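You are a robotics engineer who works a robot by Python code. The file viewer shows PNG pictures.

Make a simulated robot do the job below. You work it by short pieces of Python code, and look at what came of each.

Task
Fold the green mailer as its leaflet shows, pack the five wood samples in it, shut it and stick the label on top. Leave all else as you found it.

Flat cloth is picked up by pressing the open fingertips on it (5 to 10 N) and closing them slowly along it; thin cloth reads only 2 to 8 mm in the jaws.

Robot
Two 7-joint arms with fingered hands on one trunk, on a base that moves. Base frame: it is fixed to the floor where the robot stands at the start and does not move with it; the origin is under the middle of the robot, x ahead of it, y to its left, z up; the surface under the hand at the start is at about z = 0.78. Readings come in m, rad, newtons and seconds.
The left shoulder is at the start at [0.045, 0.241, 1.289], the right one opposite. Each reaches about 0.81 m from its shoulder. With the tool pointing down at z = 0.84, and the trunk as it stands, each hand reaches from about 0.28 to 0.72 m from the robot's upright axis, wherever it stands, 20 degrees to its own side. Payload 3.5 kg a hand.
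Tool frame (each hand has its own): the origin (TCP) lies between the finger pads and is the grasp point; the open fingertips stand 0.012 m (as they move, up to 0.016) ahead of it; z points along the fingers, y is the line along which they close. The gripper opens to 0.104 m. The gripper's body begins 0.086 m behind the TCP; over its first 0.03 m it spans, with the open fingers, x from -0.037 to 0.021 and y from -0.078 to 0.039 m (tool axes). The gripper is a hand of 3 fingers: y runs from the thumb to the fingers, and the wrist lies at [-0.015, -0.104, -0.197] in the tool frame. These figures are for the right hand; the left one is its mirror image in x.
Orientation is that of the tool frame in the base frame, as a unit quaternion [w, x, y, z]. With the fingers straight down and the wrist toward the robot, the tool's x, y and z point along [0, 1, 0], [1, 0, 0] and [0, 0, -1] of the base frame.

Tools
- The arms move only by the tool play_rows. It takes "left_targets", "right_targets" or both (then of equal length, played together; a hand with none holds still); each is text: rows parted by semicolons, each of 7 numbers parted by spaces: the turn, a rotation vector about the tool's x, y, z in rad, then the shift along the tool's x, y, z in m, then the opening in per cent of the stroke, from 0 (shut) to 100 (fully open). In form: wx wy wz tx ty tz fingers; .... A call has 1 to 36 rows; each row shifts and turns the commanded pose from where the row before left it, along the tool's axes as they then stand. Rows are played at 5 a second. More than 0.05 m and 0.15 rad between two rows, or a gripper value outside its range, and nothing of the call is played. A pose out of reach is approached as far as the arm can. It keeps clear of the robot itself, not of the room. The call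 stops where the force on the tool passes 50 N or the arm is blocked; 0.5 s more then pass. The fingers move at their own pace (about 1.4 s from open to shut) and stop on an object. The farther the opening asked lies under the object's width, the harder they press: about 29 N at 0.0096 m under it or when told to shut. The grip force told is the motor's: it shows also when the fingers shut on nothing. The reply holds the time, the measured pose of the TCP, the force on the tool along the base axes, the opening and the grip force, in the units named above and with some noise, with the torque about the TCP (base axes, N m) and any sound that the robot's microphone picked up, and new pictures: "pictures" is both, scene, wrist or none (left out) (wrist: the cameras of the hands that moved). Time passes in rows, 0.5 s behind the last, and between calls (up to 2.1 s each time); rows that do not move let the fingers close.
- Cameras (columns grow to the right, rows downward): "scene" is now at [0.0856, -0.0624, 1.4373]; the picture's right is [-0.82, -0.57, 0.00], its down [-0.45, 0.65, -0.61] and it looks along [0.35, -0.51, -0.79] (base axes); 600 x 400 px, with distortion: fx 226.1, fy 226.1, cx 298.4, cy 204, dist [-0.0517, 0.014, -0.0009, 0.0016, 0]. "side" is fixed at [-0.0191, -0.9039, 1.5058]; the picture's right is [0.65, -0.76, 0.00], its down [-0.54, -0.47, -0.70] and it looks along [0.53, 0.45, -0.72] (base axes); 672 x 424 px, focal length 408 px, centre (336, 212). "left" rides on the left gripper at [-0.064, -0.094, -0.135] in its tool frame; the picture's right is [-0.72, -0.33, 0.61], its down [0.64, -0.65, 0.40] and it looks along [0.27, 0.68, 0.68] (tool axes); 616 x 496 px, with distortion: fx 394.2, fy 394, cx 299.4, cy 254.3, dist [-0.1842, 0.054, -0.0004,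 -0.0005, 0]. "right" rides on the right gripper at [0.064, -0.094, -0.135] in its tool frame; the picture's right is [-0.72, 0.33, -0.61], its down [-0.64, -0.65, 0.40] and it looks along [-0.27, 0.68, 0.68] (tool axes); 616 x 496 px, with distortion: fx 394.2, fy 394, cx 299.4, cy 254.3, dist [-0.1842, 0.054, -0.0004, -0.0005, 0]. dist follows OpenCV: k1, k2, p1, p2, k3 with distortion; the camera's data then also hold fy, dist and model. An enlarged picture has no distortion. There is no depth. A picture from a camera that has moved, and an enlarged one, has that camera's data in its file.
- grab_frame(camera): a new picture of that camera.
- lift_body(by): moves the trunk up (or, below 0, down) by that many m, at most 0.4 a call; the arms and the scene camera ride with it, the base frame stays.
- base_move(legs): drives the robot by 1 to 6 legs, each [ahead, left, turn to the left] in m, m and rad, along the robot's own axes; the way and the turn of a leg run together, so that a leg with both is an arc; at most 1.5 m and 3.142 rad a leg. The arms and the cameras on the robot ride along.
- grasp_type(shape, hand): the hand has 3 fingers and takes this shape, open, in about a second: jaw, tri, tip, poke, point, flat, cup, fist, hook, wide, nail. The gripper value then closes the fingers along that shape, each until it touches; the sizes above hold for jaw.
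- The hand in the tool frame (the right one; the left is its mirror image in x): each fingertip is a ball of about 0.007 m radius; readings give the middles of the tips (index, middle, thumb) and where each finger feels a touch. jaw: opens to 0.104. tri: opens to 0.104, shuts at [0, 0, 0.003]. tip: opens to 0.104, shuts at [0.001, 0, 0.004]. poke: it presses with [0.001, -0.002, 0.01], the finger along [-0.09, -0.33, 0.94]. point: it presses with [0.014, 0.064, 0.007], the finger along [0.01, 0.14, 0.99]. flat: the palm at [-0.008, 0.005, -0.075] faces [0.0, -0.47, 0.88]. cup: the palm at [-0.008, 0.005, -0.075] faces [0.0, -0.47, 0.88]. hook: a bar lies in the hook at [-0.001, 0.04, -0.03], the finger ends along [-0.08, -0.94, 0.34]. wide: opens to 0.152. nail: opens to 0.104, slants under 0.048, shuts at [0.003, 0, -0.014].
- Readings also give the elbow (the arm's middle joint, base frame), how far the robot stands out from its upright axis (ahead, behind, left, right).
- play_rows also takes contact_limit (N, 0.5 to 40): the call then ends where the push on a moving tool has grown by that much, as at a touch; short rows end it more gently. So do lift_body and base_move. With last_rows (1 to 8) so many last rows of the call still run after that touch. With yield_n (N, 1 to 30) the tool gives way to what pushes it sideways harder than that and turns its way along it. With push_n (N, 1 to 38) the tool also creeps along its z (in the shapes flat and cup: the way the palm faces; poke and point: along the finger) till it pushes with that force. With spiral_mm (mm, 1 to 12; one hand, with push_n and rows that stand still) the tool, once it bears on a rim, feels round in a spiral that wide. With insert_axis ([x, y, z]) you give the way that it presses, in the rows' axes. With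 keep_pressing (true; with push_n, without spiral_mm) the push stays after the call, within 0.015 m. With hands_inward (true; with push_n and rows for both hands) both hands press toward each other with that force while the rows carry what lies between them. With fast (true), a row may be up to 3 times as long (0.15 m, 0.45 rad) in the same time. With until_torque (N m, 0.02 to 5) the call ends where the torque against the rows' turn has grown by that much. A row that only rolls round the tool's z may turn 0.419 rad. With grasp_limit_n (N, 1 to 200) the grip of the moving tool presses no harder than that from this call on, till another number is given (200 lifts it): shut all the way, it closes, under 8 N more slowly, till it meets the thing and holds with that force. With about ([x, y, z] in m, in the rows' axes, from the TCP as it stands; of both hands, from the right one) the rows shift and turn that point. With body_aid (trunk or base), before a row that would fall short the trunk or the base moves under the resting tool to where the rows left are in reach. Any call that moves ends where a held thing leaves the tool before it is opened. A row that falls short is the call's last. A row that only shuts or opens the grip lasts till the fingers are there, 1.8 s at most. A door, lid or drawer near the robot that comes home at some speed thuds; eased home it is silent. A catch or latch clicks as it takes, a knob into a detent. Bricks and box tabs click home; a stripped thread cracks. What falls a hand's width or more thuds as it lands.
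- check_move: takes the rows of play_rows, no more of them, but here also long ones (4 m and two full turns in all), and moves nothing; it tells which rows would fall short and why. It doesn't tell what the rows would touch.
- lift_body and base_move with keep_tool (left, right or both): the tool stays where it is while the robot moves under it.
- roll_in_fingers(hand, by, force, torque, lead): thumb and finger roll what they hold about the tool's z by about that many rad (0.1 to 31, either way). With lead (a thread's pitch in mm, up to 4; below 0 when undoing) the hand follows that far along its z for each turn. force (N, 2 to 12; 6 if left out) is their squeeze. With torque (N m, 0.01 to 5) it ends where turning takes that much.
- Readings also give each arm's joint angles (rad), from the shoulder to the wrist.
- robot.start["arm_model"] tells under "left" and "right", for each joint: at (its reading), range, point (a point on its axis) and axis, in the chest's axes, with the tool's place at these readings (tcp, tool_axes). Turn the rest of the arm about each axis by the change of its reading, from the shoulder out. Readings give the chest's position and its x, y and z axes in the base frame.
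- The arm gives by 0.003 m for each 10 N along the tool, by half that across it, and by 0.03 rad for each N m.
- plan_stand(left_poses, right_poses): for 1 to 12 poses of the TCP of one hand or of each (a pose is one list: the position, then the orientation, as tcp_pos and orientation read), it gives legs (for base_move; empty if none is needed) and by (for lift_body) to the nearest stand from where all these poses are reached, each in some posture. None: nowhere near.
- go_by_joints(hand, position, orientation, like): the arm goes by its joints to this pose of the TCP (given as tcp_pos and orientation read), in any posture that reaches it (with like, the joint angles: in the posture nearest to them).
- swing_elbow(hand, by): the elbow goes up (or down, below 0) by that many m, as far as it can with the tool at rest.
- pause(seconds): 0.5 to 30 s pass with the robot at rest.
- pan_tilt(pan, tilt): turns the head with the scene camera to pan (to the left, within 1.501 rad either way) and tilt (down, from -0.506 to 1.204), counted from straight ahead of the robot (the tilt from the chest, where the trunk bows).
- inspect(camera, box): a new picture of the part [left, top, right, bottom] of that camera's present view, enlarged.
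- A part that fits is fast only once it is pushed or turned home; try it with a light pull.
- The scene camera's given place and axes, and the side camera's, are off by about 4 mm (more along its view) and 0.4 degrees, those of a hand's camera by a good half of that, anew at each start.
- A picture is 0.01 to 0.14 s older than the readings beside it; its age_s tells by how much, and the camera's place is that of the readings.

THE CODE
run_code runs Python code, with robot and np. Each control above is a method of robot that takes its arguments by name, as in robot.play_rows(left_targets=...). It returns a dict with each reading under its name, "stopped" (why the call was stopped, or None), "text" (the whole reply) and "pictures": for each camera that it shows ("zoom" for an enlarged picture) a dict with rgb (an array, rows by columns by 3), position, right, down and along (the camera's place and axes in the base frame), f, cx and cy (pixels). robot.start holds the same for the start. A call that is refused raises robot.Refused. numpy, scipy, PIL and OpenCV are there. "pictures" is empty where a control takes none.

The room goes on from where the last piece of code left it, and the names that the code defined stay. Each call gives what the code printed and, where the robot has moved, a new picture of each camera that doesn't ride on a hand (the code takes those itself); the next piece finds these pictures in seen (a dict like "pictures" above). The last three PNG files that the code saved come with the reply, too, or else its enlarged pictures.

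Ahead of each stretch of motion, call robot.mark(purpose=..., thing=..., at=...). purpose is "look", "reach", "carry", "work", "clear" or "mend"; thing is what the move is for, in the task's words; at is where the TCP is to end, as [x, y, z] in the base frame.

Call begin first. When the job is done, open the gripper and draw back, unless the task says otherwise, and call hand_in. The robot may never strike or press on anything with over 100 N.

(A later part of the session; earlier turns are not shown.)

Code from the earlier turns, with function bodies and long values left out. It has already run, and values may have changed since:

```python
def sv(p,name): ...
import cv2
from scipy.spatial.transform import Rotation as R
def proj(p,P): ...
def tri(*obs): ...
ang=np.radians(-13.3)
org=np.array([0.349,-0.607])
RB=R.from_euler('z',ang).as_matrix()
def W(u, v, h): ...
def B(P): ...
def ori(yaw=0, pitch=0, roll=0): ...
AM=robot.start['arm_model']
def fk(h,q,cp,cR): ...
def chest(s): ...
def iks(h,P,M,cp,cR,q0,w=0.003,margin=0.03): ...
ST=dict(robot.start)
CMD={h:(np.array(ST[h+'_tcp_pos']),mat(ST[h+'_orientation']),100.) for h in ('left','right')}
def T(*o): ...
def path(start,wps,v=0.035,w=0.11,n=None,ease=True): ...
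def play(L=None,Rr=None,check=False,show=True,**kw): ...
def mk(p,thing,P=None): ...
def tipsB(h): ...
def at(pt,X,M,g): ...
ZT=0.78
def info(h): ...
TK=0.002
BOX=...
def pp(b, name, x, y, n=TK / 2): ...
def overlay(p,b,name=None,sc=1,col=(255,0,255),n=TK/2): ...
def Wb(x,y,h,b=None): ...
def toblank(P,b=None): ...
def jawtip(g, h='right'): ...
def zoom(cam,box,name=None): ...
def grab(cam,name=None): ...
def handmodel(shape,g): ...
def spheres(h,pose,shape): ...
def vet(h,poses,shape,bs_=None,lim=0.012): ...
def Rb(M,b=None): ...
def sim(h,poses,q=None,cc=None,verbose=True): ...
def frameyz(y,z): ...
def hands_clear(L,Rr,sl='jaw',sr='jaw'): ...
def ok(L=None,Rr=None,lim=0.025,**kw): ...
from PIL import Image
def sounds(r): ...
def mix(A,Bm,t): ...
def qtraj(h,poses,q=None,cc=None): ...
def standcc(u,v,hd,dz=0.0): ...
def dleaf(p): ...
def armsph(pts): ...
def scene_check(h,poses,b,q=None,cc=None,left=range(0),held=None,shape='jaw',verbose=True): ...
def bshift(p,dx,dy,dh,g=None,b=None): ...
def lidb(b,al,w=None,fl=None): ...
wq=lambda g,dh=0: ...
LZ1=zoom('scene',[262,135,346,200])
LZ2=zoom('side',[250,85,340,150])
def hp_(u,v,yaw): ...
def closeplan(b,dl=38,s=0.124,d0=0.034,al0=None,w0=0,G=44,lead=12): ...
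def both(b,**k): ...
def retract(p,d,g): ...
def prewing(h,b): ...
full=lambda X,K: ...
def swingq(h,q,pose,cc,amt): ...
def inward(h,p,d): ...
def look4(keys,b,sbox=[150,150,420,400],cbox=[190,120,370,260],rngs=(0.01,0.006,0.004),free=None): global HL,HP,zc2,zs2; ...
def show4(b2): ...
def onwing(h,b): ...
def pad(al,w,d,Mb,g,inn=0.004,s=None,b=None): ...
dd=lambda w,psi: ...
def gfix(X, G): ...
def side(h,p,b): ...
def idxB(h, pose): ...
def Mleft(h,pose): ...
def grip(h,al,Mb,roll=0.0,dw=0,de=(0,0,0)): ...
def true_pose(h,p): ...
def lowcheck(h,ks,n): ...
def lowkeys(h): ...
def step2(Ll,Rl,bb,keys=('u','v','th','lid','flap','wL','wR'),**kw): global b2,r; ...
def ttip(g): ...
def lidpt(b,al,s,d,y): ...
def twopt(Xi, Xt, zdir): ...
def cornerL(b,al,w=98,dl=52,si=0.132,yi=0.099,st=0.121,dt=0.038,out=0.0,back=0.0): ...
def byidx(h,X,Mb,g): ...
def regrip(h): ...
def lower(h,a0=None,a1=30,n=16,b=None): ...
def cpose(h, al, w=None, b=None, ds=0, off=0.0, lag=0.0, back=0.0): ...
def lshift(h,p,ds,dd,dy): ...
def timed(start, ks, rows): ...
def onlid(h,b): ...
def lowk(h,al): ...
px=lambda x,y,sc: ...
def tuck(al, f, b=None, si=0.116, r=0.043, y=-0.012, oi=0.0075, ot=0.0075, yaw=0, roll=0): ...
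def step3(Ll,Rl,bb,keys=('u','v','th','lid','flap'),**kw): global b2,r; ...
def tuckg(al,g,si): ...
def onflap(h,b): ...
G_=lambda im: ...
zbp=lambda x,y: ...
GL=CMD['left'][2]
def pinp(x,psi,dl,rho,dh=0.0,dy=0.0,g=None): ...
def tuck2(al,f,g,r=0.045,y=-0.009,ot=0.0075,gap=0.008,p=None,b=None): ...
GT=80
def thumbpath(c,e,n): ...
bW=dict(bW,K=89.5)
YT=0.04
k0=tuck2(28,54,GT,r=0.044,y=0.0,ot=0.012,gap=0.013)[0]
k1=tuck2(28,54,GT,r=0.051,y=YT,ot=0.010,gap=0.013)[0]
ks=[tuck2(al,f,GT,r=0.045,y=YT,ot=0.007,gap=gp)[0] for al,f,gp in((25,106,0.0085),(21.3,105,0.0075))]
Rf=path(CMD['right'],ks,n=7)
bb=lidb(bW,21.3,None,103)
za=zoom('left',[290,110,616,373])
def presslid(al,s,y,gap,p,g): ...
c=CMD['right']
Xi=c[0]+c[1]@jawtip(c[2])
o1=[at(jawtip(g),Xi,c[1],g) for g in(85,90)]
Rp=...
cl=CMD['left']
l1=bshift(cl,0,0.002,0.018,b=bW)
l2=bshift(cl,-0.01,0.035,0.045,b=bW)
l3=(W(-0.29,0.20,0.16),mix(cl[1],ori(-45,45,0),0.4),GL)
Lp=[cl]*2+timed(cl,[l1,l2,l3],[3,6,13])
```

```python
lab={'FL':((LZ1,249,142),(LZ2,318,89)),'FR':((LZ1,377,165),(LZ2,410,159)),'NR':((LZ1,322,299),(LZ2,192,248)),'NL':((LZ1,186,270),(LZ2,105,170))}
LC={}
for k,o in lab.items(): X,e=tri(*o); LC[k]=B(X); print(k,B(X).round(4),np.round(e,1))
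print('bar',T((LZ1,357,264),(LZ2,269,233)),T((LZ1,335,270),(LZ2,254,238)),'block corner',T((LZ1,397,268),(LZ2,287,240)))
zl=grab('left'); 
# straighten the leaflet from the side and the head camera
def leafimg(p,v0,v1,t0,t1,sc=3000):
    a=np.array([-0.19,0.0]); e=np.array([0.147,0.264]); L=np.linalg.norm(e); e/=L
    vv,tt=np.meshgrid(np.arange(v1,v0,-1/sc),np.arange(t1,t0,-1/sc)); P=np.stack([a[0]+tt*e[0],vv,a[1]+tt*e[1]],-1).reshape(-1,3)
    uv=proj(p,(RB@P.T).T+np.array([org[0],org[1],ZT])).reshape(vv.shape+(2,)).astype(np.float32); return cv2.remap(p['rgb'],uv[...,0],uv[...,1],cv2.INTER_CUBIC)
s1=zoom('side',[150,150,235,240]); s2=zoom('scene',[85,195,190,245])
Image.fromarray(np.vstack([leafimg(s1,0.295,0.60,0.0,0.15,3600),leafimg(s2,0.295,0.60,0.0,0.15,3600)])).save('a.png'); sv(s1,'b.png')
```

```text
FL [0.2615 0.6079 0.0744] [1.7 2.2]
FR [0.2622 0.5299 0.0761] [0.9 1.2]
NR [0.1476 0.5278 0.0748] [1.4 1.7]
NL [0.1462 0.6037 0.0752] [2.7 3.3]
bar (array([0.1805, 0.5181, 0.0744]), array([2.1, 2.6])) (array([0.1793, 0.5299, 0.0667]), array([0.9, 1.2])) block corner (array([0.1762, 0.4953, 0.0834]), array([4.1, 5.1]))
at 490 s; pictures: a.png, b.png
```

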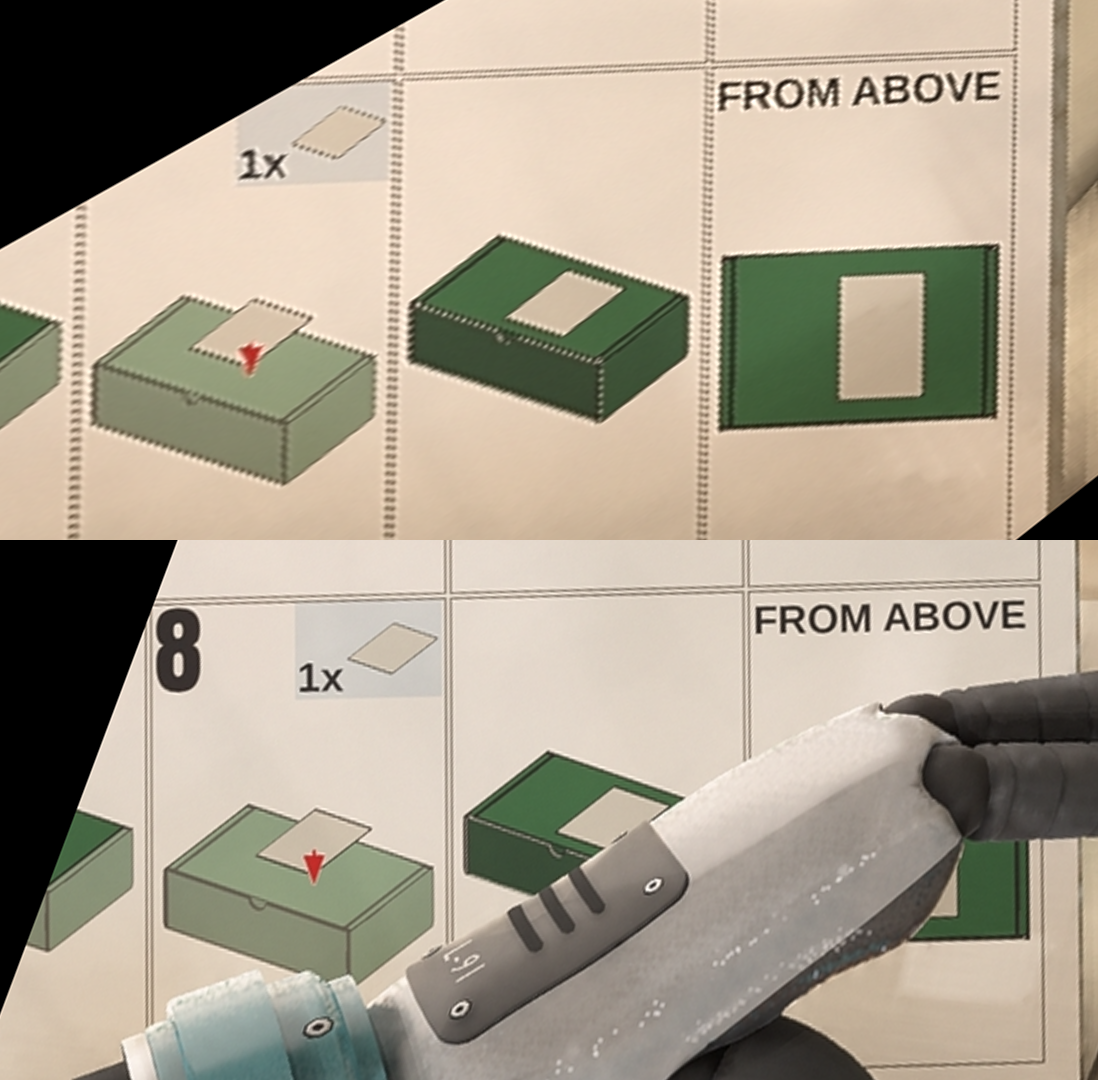

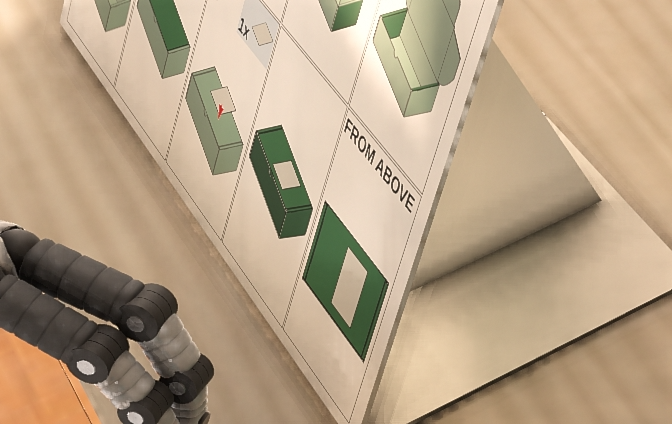

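```python
import inspect as _i
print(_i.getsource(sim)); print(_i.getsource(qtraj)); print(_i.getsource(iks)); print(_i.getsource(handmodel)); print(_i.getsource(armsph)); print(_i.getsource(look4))
BOX.update(lidb(bW,-1,None,90)); print(BOX)
print({k:v for k,v in ST.items() if k not in('arm_model',)})
p=grab('side'); sv(p,'a.png'); p2=grab('scene'); sv(p2,'b.png')
```

```text
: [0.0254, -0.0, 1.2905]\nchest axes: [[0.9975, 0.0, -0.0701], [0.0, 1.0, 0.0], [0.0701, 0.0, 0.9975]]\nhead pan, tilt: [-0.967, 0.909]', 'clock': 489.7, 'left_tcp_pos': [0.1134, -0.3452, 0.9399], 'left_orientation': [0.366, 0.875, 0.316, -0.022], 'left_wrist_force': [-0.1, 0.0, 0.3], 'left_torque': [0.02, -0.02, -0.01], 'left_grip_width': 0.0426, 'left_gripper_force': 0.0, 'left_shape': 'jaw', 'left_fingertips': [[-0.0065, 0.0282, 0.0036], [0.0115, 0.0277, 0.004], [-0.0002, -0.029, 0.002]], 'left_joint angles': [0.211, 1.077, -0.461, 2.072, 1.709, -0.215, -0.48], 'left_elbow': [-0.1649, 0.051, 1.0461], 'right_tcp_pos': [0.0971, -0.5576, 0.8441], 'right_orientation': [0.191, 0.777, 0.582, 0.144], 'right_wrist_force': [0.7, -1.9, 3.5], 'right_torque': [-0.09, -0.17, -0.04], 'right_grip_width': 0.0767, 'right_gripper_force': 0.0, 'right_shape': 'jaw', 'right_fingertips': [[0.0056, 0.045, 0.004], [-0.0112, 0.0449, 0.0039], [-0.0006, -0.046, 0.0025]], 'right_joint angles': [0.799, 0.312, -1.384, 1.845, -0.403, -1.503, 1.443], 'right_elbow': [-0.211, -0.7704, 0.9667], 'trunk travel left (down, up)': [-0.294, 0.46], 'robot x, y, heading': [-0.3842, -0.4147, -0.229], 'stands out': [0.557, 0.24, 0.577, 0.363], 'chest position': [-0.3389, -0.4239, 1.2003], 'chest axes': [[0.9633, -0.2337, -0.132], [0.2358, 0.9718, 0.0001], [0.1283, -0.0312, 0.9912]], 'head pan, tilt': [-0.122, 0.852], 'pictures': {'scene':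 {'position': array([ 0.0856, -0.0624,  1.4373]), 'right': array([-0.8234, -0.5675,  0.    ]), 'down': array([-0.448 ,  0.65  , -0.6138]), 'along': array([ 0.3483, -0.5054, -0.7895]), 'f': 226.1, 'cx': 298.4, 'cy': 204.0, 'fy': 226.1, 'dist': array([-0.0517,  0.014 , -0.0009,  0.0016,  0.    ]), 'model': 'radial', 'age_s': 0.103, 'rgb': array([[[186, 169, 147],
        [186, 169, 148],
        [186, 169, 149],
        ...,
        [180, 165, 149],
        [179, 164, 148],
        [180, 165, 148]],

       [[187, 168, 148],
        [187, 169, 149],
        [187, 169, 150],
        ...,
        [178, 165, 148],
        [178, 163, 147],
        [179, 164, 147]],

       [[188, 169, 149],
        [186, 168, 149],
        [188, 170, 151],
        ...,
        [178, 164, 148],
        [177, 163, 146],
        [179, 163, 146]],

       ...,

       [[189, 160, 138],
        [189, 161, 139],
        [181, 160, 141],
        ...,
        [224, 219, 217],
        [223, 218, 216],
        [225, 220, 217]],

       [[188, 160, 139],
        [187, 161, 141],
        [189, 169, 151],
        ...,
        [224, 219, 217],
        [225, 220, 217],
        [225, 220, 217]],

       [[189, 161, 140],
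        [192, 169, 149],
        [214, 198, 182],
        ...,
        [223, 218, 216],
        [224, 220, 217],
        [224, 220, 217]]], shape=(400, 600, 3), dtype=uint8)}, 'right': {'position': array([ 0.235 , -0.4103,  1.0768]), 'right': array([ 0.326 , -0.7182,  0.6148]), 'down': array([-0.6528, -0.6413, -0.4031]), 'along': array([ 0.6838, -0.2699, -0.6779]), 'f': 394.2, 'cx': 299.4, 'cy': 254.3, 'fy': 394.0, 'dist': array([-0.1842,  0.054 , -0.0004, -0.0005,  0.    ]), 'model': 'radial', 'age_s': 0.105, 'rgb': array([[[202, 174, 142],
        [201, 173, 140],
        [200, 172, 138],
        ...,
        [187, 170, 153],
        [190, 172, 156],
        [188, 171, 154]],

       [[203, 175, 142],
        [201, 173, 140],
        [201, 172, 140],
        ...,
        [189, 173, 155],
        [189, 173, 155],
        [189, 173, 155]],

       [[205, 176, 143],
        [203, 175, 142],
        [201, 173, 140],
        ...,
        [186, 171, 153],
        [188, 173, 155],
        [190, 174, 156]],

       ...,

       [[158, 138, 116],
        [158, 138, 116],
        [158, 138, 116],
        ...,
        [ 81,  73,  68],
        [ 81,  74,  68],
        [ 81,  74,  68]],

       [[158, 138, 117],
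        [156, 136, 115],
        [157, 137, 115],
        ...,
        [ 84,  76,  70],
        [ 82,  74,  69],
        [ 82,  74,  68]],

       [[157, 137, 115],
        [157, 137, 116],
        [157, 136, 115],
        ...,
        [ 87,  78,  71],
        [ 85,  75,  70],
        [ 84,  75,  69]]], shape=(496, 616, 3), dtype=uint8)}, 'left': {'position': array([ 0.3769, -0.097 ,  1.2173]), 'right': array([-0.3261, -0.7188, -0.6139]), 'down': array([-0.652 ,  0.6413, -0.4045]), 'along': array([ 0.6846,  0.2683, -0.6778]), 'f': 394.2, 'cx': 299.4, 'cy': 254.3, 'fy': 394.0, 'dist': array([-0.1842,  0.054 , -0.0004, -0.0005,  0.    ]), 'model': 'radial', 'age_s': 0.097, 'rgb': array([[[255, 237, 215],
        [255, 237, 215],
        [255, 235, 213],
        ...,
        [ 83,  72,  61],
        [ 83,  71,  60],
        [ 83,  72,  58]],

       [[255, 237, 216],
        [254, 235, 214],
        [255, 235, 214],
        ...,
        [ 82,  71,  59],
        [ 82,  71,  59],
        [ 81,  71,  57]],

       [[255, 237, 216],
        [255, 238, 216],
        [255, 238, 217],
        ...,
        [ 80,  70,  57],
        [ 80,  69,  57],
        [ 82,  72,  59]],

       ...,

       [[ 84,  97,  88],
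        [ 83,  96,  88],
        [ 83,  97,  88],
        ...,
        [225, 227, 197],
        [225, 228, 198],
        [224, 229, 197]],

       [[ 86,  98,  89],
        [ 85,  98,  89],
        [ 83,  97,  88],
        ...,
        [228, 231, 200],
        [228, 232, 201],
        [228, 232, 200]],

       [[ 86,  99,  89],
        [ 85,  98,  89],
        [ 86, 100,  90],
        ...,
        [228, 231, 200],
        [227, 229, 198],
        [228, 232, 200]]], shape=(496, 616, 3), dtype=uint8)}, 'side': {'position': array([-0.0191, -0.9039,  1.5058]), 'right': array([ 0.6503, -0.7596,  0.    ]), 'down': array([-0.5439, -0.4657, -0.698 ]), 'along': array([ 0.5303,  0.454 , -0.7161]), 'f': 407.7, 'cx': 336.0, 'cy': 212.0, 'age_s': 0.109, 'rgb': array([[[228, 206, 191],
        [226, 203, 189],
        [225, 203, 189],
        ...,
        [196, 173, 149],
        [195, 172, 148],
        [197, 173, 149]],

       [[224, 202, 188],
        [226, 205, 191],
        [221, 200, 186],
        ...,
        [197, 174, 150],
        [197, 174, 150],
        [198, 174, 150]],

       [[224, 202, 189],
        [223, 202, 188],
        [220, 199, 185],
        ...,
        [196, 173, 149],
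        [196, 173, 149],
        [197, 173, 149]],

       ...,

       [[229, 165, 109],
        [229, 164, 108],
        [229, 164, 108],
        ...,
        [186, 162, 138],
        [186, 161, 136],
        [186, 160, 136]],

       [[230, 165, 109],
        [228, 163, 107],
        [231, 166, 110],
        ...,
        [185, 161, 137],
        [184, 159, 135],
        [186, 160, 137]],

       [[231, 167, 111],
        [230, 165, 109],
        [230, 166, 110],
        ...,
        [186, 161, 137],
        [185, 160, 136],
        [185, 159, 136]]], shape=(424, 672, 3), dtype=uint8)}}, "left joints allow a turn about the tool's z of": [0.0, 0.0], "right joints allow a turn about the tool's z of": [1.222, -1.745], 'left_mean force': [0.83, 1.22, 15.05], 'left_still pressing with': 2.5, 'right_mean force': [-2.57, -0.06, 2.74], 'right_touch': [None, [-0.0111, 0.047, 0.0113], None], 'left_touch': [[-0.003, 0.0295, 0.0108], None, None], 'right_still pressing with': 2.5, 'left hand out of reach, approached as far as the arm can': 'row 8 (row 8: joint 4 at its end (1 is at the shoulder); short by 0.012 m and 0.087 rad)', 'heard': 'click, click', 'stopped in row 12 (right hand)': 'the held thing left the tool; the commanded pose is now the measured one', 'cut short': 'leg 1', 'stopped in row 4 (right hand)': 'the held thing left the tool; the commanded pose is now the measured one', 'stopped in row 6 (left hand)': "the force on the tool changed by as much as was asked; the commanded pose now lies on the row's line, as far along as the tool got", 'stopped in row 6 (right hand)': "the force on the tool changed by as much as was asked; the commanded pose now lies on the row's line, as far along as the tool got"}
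at 490 s; pictures: a.png, b.png
```

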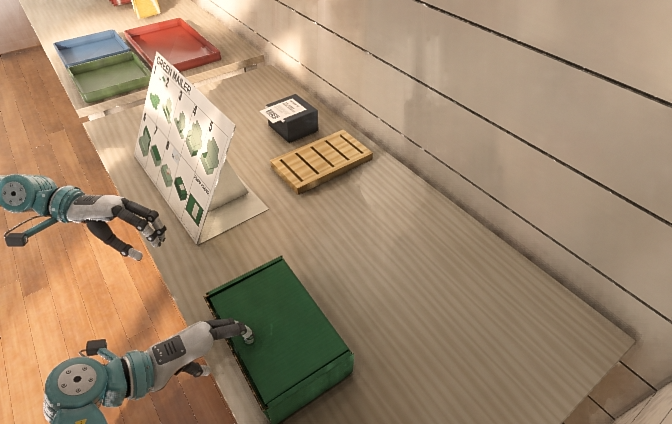

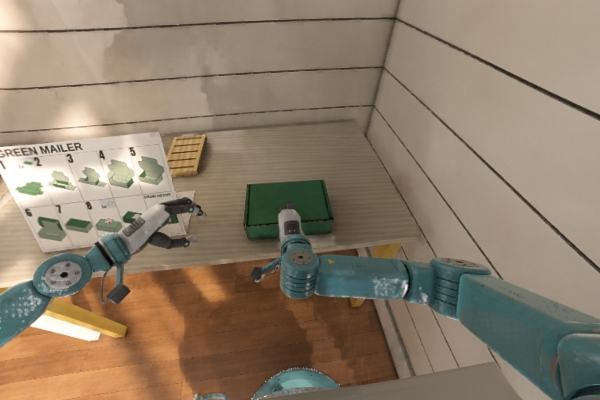

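```python
print(BOX)
z=zoom('side',[245,80,335,150]); sv(z,'a.png'); print(z['rgb'].shape)
```

```text
{'u': -0.1613, 'v': -0.018, 'th': -2.83, 'tilt': 0.0, 'uE': -0.291, 'F': 86.5, 'K': 89.5, 'lid': 91.5, 'flap': 90, 'eFR': 90, 'eFL': 90, 'eKR': 90, 'eKL': 90, 'wR': 89, 'wL': 89, 'sR': 90, 'sL': 90, 'pR': 90, 'pL': 90, 'iR': 90, 'iL': 90}
(424, 672, 3)
at 490 s; pictures: a.png
```

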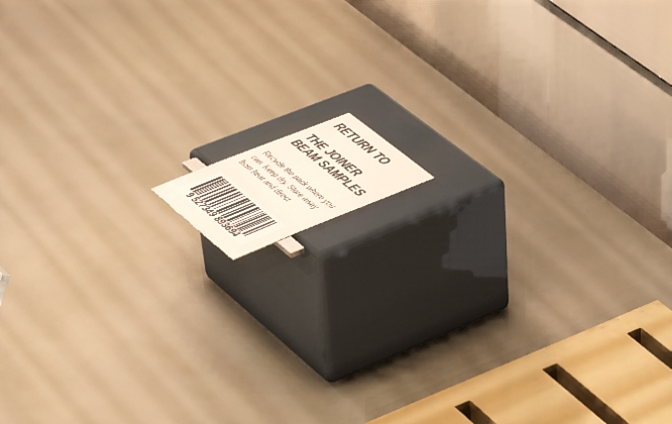

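```python
rg=np.array(AM['right']['range']); print(rg.round(2)); print(np.array(AM['right']['axis']).round(2)); print(np.array(AM['right']['point']).round(3))
cc0=chest(ST); ccm=standcc(-0.758,0.018,0,-0.09); print(B(cc0[0]),B(ccm[0]),np.degrees(R.from_matrix(cc0[1].T@ccm[1]).as_rotvec()), np.degrees(ST['robot x, y, heading'][2]-ang))
def pick(phi,pit=0,u=0.155,v=0.548,h=0.075,g=25):
    c,s=np.cos(np.radians(phi)),np.sin(np.radians(phi)); cp,sp=np.cos(np.radians(pit)),np.sin(np.radians(pit))
    z=np.array([c*cp,s*cp,-sp]); y=np.array([-c*sp,-s*sp,-cp])
    return (W(u,v,h),frameyz(y,z),g)
def armclear(h,q,cc,pose):
    p,m,pts,_=fk(h,q,*cc); C,rad,nm=spheres(h,pose,'jaw'); A=armsph(pts)
    C=np.vstack([C[-3:],[a[0] for a in A]]); rad=np.r_[rad[-3:],[a[1] for a in A]]
    return (np.array([dleaf(c) for c in C])-rad).min(), (np.hypot(np.maximum(C[:,2],0),np.maximum(-0.291-C[:,0],0))-rad).min(), (C[:,1]+0.498-rad).min(),pts
rng=np.random.default_rng(0)
def sols(h,pose,cc,n=14):
    r_=np.array(AM[h]['range']); out=[]
    for k in range(n):
        q0=r_[:,0]+(r_[:,1]-r_[:,0])*rng.uniform(0.15,0.85,7)
        q,e,pts=iks(h,pose[0],pose[1],*cc,q0)
        if e<1e-3: out.append(q)
    return out
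import time; t0=time.time()
for phi in (40,55,70):
  for st in [(-0.53,0.1,45),(-0.53,0.2,45),(-0.53,0.3,45),(-0.5,0.3,26),(-0.5,0.2,26),(-0.55,0.15,70)]:
    cc=standcc(*st,-0.09); ps=pick(phi,5); res=[]
    for q in sols('right',ps,cc,10):
        lf,tb,wl,pts=armclear('right',q,cc,ps); jm=np.minimum(q-rg[:,0],rg[:,1]-q).min()
        res.append((round(min(lf,tb),3),round(jm,2),q.round(2).tolist(),B(pts[3]).round(2).tolist(),round(np.linalg.norm(pts[5]-pts[1]),3)))
    res.sort(reverse=True); print(phi,st,res[:2])
print(time.time()-t0)
```

```text
[[-1.15  2.97]
 [-0.4   2.57]
 [-2.57  2.57]
 [ 0.03  2.51]
 [-2.86  2.86]
 [-2.01  2.01]
 [-3.    3.  ]]
[[ 0.   -1.    0.  ]
 [-0.88  0.    0.47]
 [-0.35 -0.66 -0.66]
 [-0.26 -0.61  0.75]
 [ 0.95 -0.05  0.3 ]
 [-0.04 -1.   -0.04]
 [ 0.66 -0.   -0.75]]
[[ 0.02  -0.174  0.   ]
 [ 0.02  -0.24   0.   ]
 [-0.012 -0.3   -0.06 ]
 [-0.061 -0.453 -0.201]
 [ 0.028 -0.48  -0.191]
 [ 0.209 -0.49  -0.135]
 [ 0.245 -0.49  -0.177]]
[-0.71157185  0.01993784  0.4203    ] [-0.69324157  0.0165255   0.3304    ] [-0.05873612  3.47198916  0.16482953] 0.1792664915041488
40 (-0.53, 0.1, 45) [(np.float64(-0.029), np.float64(0.54), [1.35, 0.14, -1.09, 0.79, 0.4, -0.91, -2.3], [-0.09, 0.17, 0.22], np.float64(0.558)), (np.float64(-0.03), np.float64(0.57), [1.44, 0.17, -1.35, 0.79, 0.57, -0.86, -2.18], [-0.08, 0.17, 0.24], np.float64(0.558))]
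40 (-0.53, 0.2, 45) [(np.float64(0.002), np.float64(0.17), [1.26, 0.56, -1.2, 1.4, -2.69, 1.06, 1.03], [-0.03, 0.16, 0.21], np.float64(0.481)), (np.float64(0.001), np.float64(0.7), [1.09, 0.47, -0.9, 1.4, 0.34, -1.13, -2.3], [-0.05, 0.17, 0.17], np.float64(0.481))]
40 (-0.53, 0.3, 45) [(np.float64(0.001), np.float64(0.09), [0.84, 0.73, -0.71, 1.76, -2.77, 1.18, 0.81], [-0.05, 0.17, 0.15], np.float64(0.413)), (np.float64(-0.008), np.float64(0.03), [-1.12, 2.39, 0.75, 1.76, 0.51, -0.75, -1.32], [-0.0, 0.22, 0.37], np.float64(0.413))]
40 (-0.5, 0.3, 26) [(np.float64(-0.004), np.float64(0.74), [1.25, 0.34, -1.24, 1.46, 0.44, -1.07, -2.23], [-0.05, 0.16, 0.19], np.float64(0.471)), (np.float64(-0.023), np.float64(0.42), [1.85, 0.27, -2.15, 1.46, 0.69, -0.72, -1.55], [-0.03, 0.2, 0.34], np.float64(0.471))]
40 (-0.5, 0.2, 26) [(np.float64(-0.027), np.float64(0.12), [1.31, -0.04, -1.18, 0.93, -2.74, 0.95, 0.81], [-0.09, 0.17, 0.2], np.float64(0.544)), (np.float64(-0.028), np.float64(0.32), [1.46, -0.01, -1.5, 0.93, -2.54, 0.87, 0.99], [-0.07, 0.17, 0.24], np.float64(0.544))]
40 (-0.55, 0.15, 70) [(np.float64(0.007), np.float64(0.76), [0.63, 0.93, -0.39, 1.65, 0.37, -1.17, -2.24], [-0.04, 0.16, 0.17], np.float64(0.436)), (np.float64(0.006), np.float64(0.09), [0.63, 0.92, -0.38, 1.65, -2.77, 1.17, 0.89], [-0.04, 0.16, 0.16], np.float64(0.436))]
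55 (-0.53, 0.1, 45) [(np.float64(0.009), np.float64(0.4), [1.37, 0.29, -1.2, 0.88, 0.73, -0.75, -2.61], [-0.06, 0.14, 0.22], np.float64(0.549)), (np.float64(0.009), np.float64(0.35), [1.3, 0.25, -1.0, 0.88, -2.52, 0.81, 0.44], [-0.07, 0.14, 0.21], np.float64(0.549))]
55 (-0.53, 0.2, 45) [(np.float64(0.026), np.float64(0.36), [1.15, 0.63, -1.01, 1.42, -2.51, 0.91, 0.59], [-0.03, 0.13, 0.19], np.float64(0.478)), (np.float64(0.025), np.float64(0.41), [1.28, 0.68, -1.23, 1.42, -2.45, 0.83, 0.72], [-0.02, 0.13, 0.22], np.float64(0.478))]
55 (-0.53, 0.3, 45) [(np.float64(0.025), np.float64(0.49), [0.98, 0.94, -0.93, 1.74, 0.69, -0.87, -2.51], [-0.03, 0.13, 0.2], np.float64(0.419)), (np.float64(0.022), np.float64(0.69), [1.26, 1.01, -1.33, 1.74, 0.7, -0.75, -2.32], [-0.01, 0.13, 0.24], np.float64(0.419))]
55 (-0.5, 0.3, 26) [(np.float64(0.02), np.float64(0.39), [1.23, 0.43, -1.19, 1.45, 0.7, -0.88, -2.61], [-0.05, 0.14, 0.19], np.float64(0.472)), (np.float64(0.018), np.float64(0.59), [1.43, 0.48, -1.5, 1.45, 0.76, -0.74, -2.41], [-0.03, 0.13, 0.24], np.float64(0.472))]
55 (-0.5, 0.2, 26) [(np.float64(0.007), np.float64(0.51), [1.44, 0.1, -1.44, 0.99, -2.32, 0.71, 0.58], [-0.06, 0.14, 0.23], np.float64(0.538)), (np.float64(0.004), np.float64(0.51), [1.54, 0.11, -1.66, 0.99, 0.94, -0.62, -2.44], [-0.05, 0.14, 0.26], np.float64(0.538))]
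55 (-0.55, 0.15, 70) [(np.float64(0.028), np.float64(0.4), [0.71, 1.2, -0.65, 1.64, -2.47, 0.82, 0.8], [-0.01, 0.13, 0.23], np.float64(0.438)), (np.float64(0.027), np.float64(0.68), [0.75, 1.21, -0.71, 1.64, 0.68, -0.8, -2.32], [-0.01, 0.13, 0.23], np.float64(0.438))]
70 (-0.53, 0.1, 45) [(np.float64(0.036), np.float64(0.75), [1.43, 0.35, -1.3, 0.8, -1.88, 0.62, -0.03], [-0.05, 0.13, 0.24], np.float64(0.557)), (np.float64(0.035), np.float64(0.76), [1.46, 0.36, -1.38, 0.8, -1.82, 0.59, -0.01], [-0.04, 0.13, 0.24], np.float64(0.557))]
70 (-0.53, 0.2, 45) [(np.float64(0.052), np.float64(0.74), [1.15, 0.68, -0.98, 1.33, -2.12, 0.78, 0.08], [-0.03, 0.12, 0.2], np.float64(0.492)), (np.float64(0.051), np.float64(0.03), [1.28, 0.73, -1.21, 1.33, 1.1, -0.68, -2.97], [-0.02, 0.11, 0.22], np.float64(0.492))]
70 (-0.53, 0.3, 45) [(np.float64(0.047), np.float64(0.03), [1.17, 1.05, -1.18, 1.62, 1.15, -0.62, -2.97], [-0.02, 0.12, 0.24], np.float64(0.441)), (np.float64(0.047), np.float64(0.03), [1.17, 1.05, -1.19, 1.62, 1.15, -0.61, -2.97], [-0.02, 0.12, 0.24], np.float64(0.441))]
70 (-0.5, 0.3, 26) [(np.float64(0.04), np.float64(0.03), [1.05, 0.35, -0.78, 1.34, 0.92, -0.97, 2.97], [-0.07, 0.14, 0.15], np.float64(0.49)), (np.float64(0.038), np.float64(0.63), [1.03, 0.33, -0.75, 1.34, -2.24, 0.99, -0.19], [-0.08, 0.15, 0.15], np.float64(0.49))]
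70 (-0.5, 0.2, 26) [(np.float64(0.024), np.float64(0.4), [1.19, -0.0, -0.72, 0.88, -2.33, 0.9, -0.29], [-0.09, 0.15, 0.18], np.float64(0.549)), (np.float64(0.024), np.float64(0.4), [1.19, -0.0, -0.72, 0.88, -2.34, 0.9, -0.29], [-0.09, 0.15, 0.18], np.float64(0.549))]
70 (-0.55, 0.15, 70) [(np.float64(0.051), np.float64(0.14), [0.72, 1.28, -0.7, 1.54, 1.11, -0.59, -2.86], [-0.0, 0.11, 0.25], np.float64(0.456)), (np.float64(0.041), np.float64(0.11), [2.1, 1.28, -2.46, 1.54, -2.07, 0.23, 0.74], [0.01, 0.15, 0.34], np.float64(0.456))]
3.965618133544922
at 490 s; pictures: none, as the robot has not moved
```

```python
ccm=standcc(-0.758,0.018,0.18,0); print(B(cc0[0]),B(ccm[0]),np.degrees(R.from_matrix(cc0[1].T@ccm[1]).as_rotvec()))
def sweep(h,pose,cc,q):
    # walk the null space both ways
    r_=np.array(AM[h]['range']); out=[q]
    for sg in(1,-1):
        qq=q.copy(); prev=None
        for _ in range(60):
            p,m,pts,axs=fk(h,qq,*cc); J=np.vstack([np.cross(axs,p-pts).T,axs.T]); nv=np.linalg.svd(J)[2][-1]
            if prev is None: nv=nv*sg*np.sign(nv[2])
            elif nv@prev<0: nv=-nv
            prev=nv; q2,e,_=iks(h,pose[0],pose[1],*cc,qq+0.08*nv)
            if e>1e-3 or np.linalg.norm(q2-qq)<0.02: break
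            qq=q2; out.append(qq)
    return out
def best(pose,cc,branch=-1):
    seed=np.array([1.15,0.68,-0.98,1.33,-2.12,0.78,0.08]) if branch<0 else np.array([1.2,0.68,-1.2,1.33,0.7,-0.8,-2.4])
    q,e,_=iks('right',pose[0],pose[1],*cc,seed)
    if e>1e-3: return None
    res=[]
    for qq in sweep('right',pose,cc,q):
        lf,tb,wl,pts=armclear('right',qq,cc,pose); jm=np.minimum(qq-rg[:,0],rg[:,1]-qq).min()
        if jm>0.25: res.append((round(float(min(lf,tb)),3),round(float(jm),2),qq.round(2).tolist(),B(pts[3]).round(2).tolist(),round(float(np.linalg.norm(pts[5]-pts[1])),3)))
    return max(res) if res else None
for phi in (50,60,70):
  for st in [(-0.53,0.15,45),(-0.53,0.22,45),(-0.53,0.3,45),(-0.49,0.33,26),(-0.5,0.27,35)]:
    for dz in(0,):
        print(phi,st,dz,best(pick(phi,5),standcc(*st,dz)))
```

```text
[-0.71157185  0.01993784  0.4203    ] [-0.71258716  0.01666816  0.4204    ] [-0.06706953 -0.03799563  0.3450112 ]
50 (-0.53, 0.15, 45) 0 (-0.026, 0.34, [1.21, 0.28, -1.32, 0.76, -2.52, 0.56, 0.73], [-0.09, 0.17, 0.28], 0.56)
50 (-0.53, 0.22, 45) 0 (-0.012, 0.25, [1.22, 0.58, -1.51, 1.18, -2.61, 0.61, 1.03], [-0.04, 0.16, 0.3], 0.514)
50 (-0.53, 0.3, 45) 0 None
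50 (-0.49, 0.33, 26) 0 None
50 (-0.5, 0.27, 35) 0 None
60 (-0.53, 0.15, 45) 0 (-0.006, 0.7, [1.23, 0.33, -1.36, 0.74, -2.16, 0.45, 0.32], [-0.08, 0.16, 0.29], 0.562)
60 (-0.53, 0.22, 45) 0 (0.009, 0.51, [1.13, 0.62, -1.32, 1.15, -2.36, 0.51, 0.53], [-0.05, 0.14, 0.28], 0.519)
60 (-0.53, 0.3, 45) 0 (0.01, 0.47, [0.91, 0.84, -1.1, 1.42, -2.4, 0.55, 0.47], [-0.05, 0.14, 0.27], 0.477)
60 (-0.49, 0.33, 26) 0 (0.006, 0.54, [1.15, 0.47, -1.42, 1.26, -2.32, 0.52, 0.42], [-0.06, 0.15, 0.27], 0.503)
60 (-0.5, 0.27, 35) 0 (0.012, 0.46, [1.17, 0.52, -1.42, 1.23, -2.4, 0.53, 0.57], [-0.04, 0.14, 0.28], 0.507)
70 (-0.53, 0.15, 45) 0 (0.004, 0.58, [1.28, 0.33, -1.48, 0.61, -1.48, 0.4, -0.36], [-0.07, 0.16, 0.3], 0.571)
70 (-0.53, 0.22, 45) 0 (0.024, 1.02, [1.24, 0.65, -1.53, 1.06, -1.79, 0.35, 0.01], [-0.04, 0.15, 0.3], 0.53)
70 (-0.53, 0.3, 45) 0 (0.03, 0.39, [1.58, 0.83, -2.18, 1.33, -2.35, 0.05, 0.91], [-0.01, 0.18, 0.37], 0.492)
70 (-0.49, 0.33, 26) 0 (0.02, 0.41, [1.55, 0.4, -2.15, 1.16, -1.29, 0.09, -0.15], [-0.03, 0.18, 0.36], 0.517)
70 (-0.5, 0.27, 35) 0 (0.028, 0.95, [1.26, 0.55, -1.57, 1.14, -1.89, 0.37, 0.08], [-0.03, 0.14, 0.3], 0.519)
at 490 s; pictures: none, as the robot has not moved
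```

```python
def best2(pose,cc,jmin=0.2,n=6,wall=False):
    res=[]; seenq=[]
    for q in sols('right',pose,cc,n):
        if any(np.abs(q-s).max()<0.15 for s in seenq): continue
        sw=sweep('right',pose,cc,q); seenq+=sw
        for qq in sw[::2]:
            lf,tb,wl,pts=armclear('right',qq,cc,pose); jm=np.minimum(qq-rg[:,0],rg[:,1]-qq).min()
            if jm>jmin: res.append((round(float(min(lf,tb,wl)),3),round(float(jm),2),qq.round(2).tolist(),B(pts[3]).round(2).tolist(),round(float(np.linalg.norm(pts[5]-pts[1])),3)))
    a=[r for r in res if r[2][4]<0]; b=[r for r in res if r[2][4]>=0]
    return (max(a) if a else None),(max(b) if b else None)
t0=time.time()
for phi in (60,70,80):
  for st in [(-0.54,0.15,60),(-0.54,0.22,60),(-0.55,0.15,75)]:
    for dz in(0,-0.06):
        print(phi,st,dz,best2(pick(phi,5),standcc(*st,dz),n=4)[0])
print(time.time()-t0)
# label frame: origin centre, x long side (far), y left, z up
LC0=np.array([0.204,0.5675,0.075])
def laypose(phi,tilt,b=None,pit=5,cx=0.002,cy=-0.019,top=0.077,lift=0.0):
    b=b or BOX; P,M,g=pick(phi,pit); rel=B(P)-(LC0+[0.057,0,0])  # from far edge middle
    Rt=R.from_euler('y',tilt,degrees=True).as_matrix(); Rz=R.from_euler('z',b['th'],degrees=True).as_matrix()
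    far=B(Wb(cx+0.057,cy,top+lift,b)); p=far+Rz@Rt@rel
    return (W(*p),RB@Rz@Rt@RB.T@M,0)
for phi in(60,70,80):
  for st in [(-0.758,0.018,0),(-0.68,0.0,0),(-0.68,0.05,-15),(-0.68,0.0,15)]:
    print('lay',phi,st,best2(laypose(phi,25),standcc(*st,0),n=6))
```

```text
60 (-0.54, 0.15, 60) 0 (0.015, 0.43, [0.96, 0.8, -1.07, 1.18, -2.43, 0.56, 0.58], [-0.04, 0.14, 0.27], 0.514)
60 (-0.54, 0.15, 60) -0.06 (0.032, 0.44, [0.98, 0.9, -0.92, 1.41, -2.42, 0.75, 0.56], [-0.02, 0.12, 0.23], 0.479)
60 (-0.54, 0.22, 60) 0 (0.017, 0.26, [1.16, 1.07, -1.55, 1.43, -2.6, 0.42, 1.06], [-0.01, 0.15, 0.33], 0.475)
60 (-0.54, 0.22, 60) -0.06 (-0.044, 0.24, [1.86, -0.16, 2.28, 1.63, -0.63, -1.01, 1.1], [-0.16, 0.44, 0.37], 0.439)
60 (-0.55, 0.15, 75) 0 (-0.041, 0.26, [1.64, 0.14, 2.31, 1.41, -0.53, -0.93, 1.11], [-0.16, 0.42, 0.38], 0.479)
60 (-0.55, 0.15, 75) -0.06 (0.03, 0.46, [0.23, 1.14, -0.16, 1.6, -2.4, 0.73, 0.55], [-0.02, 0.12, 0.23], 0.445)
70 (-0.54, 0.15, 60) 0 (0.032, 0.96, [1.19, 0.87, -1.49, 1.1, -1.91, 0.32, 0.22], [-0.02, 0.14, 0.31], 0.524)
70 (-0.54, 0.15, 60) -0.06 (0.05, 0.72, [0.91, 0.89, -0.79, 1.34, -2.14, 0.7, 0.12], [-0.02, 0.12, 0.22], 0.491)
70 (-0.54, 0.22, 60) 0 (0.037, 0.31, [1.61, 1.02, -2.25, 1.35, -0.04, -0.09, -1.31], [0.0, 0.18, 0.38], 0.489)
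70 (-0.54, 0.22, 60) -0.06 (0.048, 0.77, [0.67, 1.09, -0.64, 1.55, -2.1, 0.65, 0.15], [-0.02, 0.12, 0.23], 0.454)
70 (-0.55, 0.15, 75) 0 (0.036, 0.37, [1.55, 1.26, -2.2, 1.33, -0.09, -0.08, -1.24], [-0.0, 0.18, 0.38], 0.492)
70 (-0.55, 0.15, 75) -0.06 (-0.018, 0.25, [1.9, 0.25, 2.31, 1.52, -0.81, -1.07, 0.97], [-0.13, 0.41, 0.38], 0.46)
80 (-0.54, 0.15, 60) 0 (0.043, 0.92, [1.24, 0.86, -1.56, 0.96, -1.07, 0.34, -0.69], [-0.02, 0.15, 0.32], 0.541)
80 (-0.54, 0.15, 60) -0.06 (0.065, 1.17, [1.06, 0.96, -1.01, 1.22, -1.69, 0.6, -0.3], [-0.01, 0.12, 0.25], 0.508)
80 (-0.54, 0.22, 60) 0 (0.05, 0.66, [1.39, 1.07, -1.91, 1.22, -0.61, 0.19, -1.01], [-0.0, 0.16, 0.36], 0.508)
80 (-0.54, 0.22, 60) -0.06 (0.064, 1.08, [0.66, 1.07, -0.56, 1.44, -1.76, 0.69, -0.34], [-0.02, 0.12, 0.23], 0.475)
80 (-0.55, 0.15, 75) 0 (0.049, 0.86, [1.19, 1.29, -1.71, 1.2, -0.49, 0.18, -1.1], [-0.0, 0.17, 0.36], 0.512)
80 (-0.55, 0.15, 75) -0.06 (0.061, 1.11, [0.23, 1.24, -0.2, 1.4, -1.62, 0.57, -0.34], [-0.01, 0.12, 0.26], 0.48)
8.331774234771729
lay 60 (-0.758, 0.018, 0) ((0.176, 0.28, [0.69, 0.11, -0.19, 1.51, -2.26, 1.73, -0.43], [-0.51, -0.25, 0.18], 0.463), (0.176, 0.28, [0.69, 0.11, -0.19, 1.51, 0.89, -1.72, 2.72], [-0.51, -0.25, 0.18], 0.463))
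lay 60 (-0.68, 0.0, 0) (None, None)
lay 60 (-0.68, 0.05, -15) ((0.176, 0.23, [0.66, 0.0, -0.36, 1.58, -2.25, 1.78, -0.45], [-0.51, -0.24, 0.17], 0.45), (0.176, 0.27, [0.68, 0.06, -0.42, 1.58, 0.96, -1.73, 2.73], [-0.51, -0.25, 0.17], 0.45))
lay 60 (-0.68, 0.0, 15) ((0.054, 0.2, [-0.95, 2.3, 0.36, 2.12, -0.09, 0.01, -1.05], [-0.31, -0.38, 0.49], 0.333), (0.067, 0.2, [-0.92, 2.37, 0.3, 2.12, 1.39, 0.07, -2.5], [-0.3, -0.36, 0.5], 0.333))
lay 70 (-0.758, 0.018, 0) ((0.168, 0.23, [0.75, 0.09, -0.13, 1.35, -2.19, 1.78, -0.64], [-0.5, -0.25, 0.19], 0.49), None)
lay 70 (-0.68, 0.0, 0) ((0.133, 0.27, [0.53, 0.2, -0.25, 1.75, -2.07, 1.74, -0.41], [-0.48, -0.3, 0.15], 0.417), None)
lay 70 (-0.68, 0.05, -15) ((0.168, 0.21, [0.72, 0.02, -0.35, 1.42, -2.12, 1.8, -0.63], [-0.49, -0.25, 0.18], 0.478), None)
lay 70 (-0.68, 0.0, 15) ((0.131, 0.24, [0.26, 0.34, 0.08, 2.01, -2.02, 1.76, -0.36], [-0.47, -0.3, 0.14], 0.361), (0.134, 0.22, [0.26, 0.32, 0.08, 2.01, 1.12, -1.78, 2.78], [-0.47, -0.3, 0.14], 0.361))
lay 80 (-0.758, 0.018, 0) ((0.159, 0.23, [0.84, 0.14, -0.19, 1.14, -2.03, 1.78, -0.83], [-0.48, -0.26, 0.21], 0.52), None)
lay 80 (-0.68, 0.0, 0) ((0.137, 0.21, [0.59, 0.19, -0.23, 1.59, -1.97, 1.79, -0.61], [-0.46, -0.29, 0.16], 0.447), (0.129, 0.24, [0.59, 0.22, -0.26, 1.59, 1.2, -1.77, 2.54], [-0.46, -0.3, 0.16], 0.447))
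lay 80 (-0.68, 0.05, -15) (None, (0.159, 0.22, [0.83, 0.05, -0.42, 1.22, 1.19, -1.79, 2.33], [-0.48, -0.26, 0.2], 0.509))
lay 80 (-0.68, 0.0, 15) ((0.122, 0.23, [0.31, 0.38, 0.06, 1.87, -1.87, 1.78, -0.53], [-0.45, -0.31, 0.15], 0.392), (0.118, 0.25, [0.31, 0.4, 0.05, 1.87, 1.28, -1.76, 2.62], [-0.45, -0.31, 0.15], 0.392))
at 490 s; pictures: none, as the robot has not moved
```

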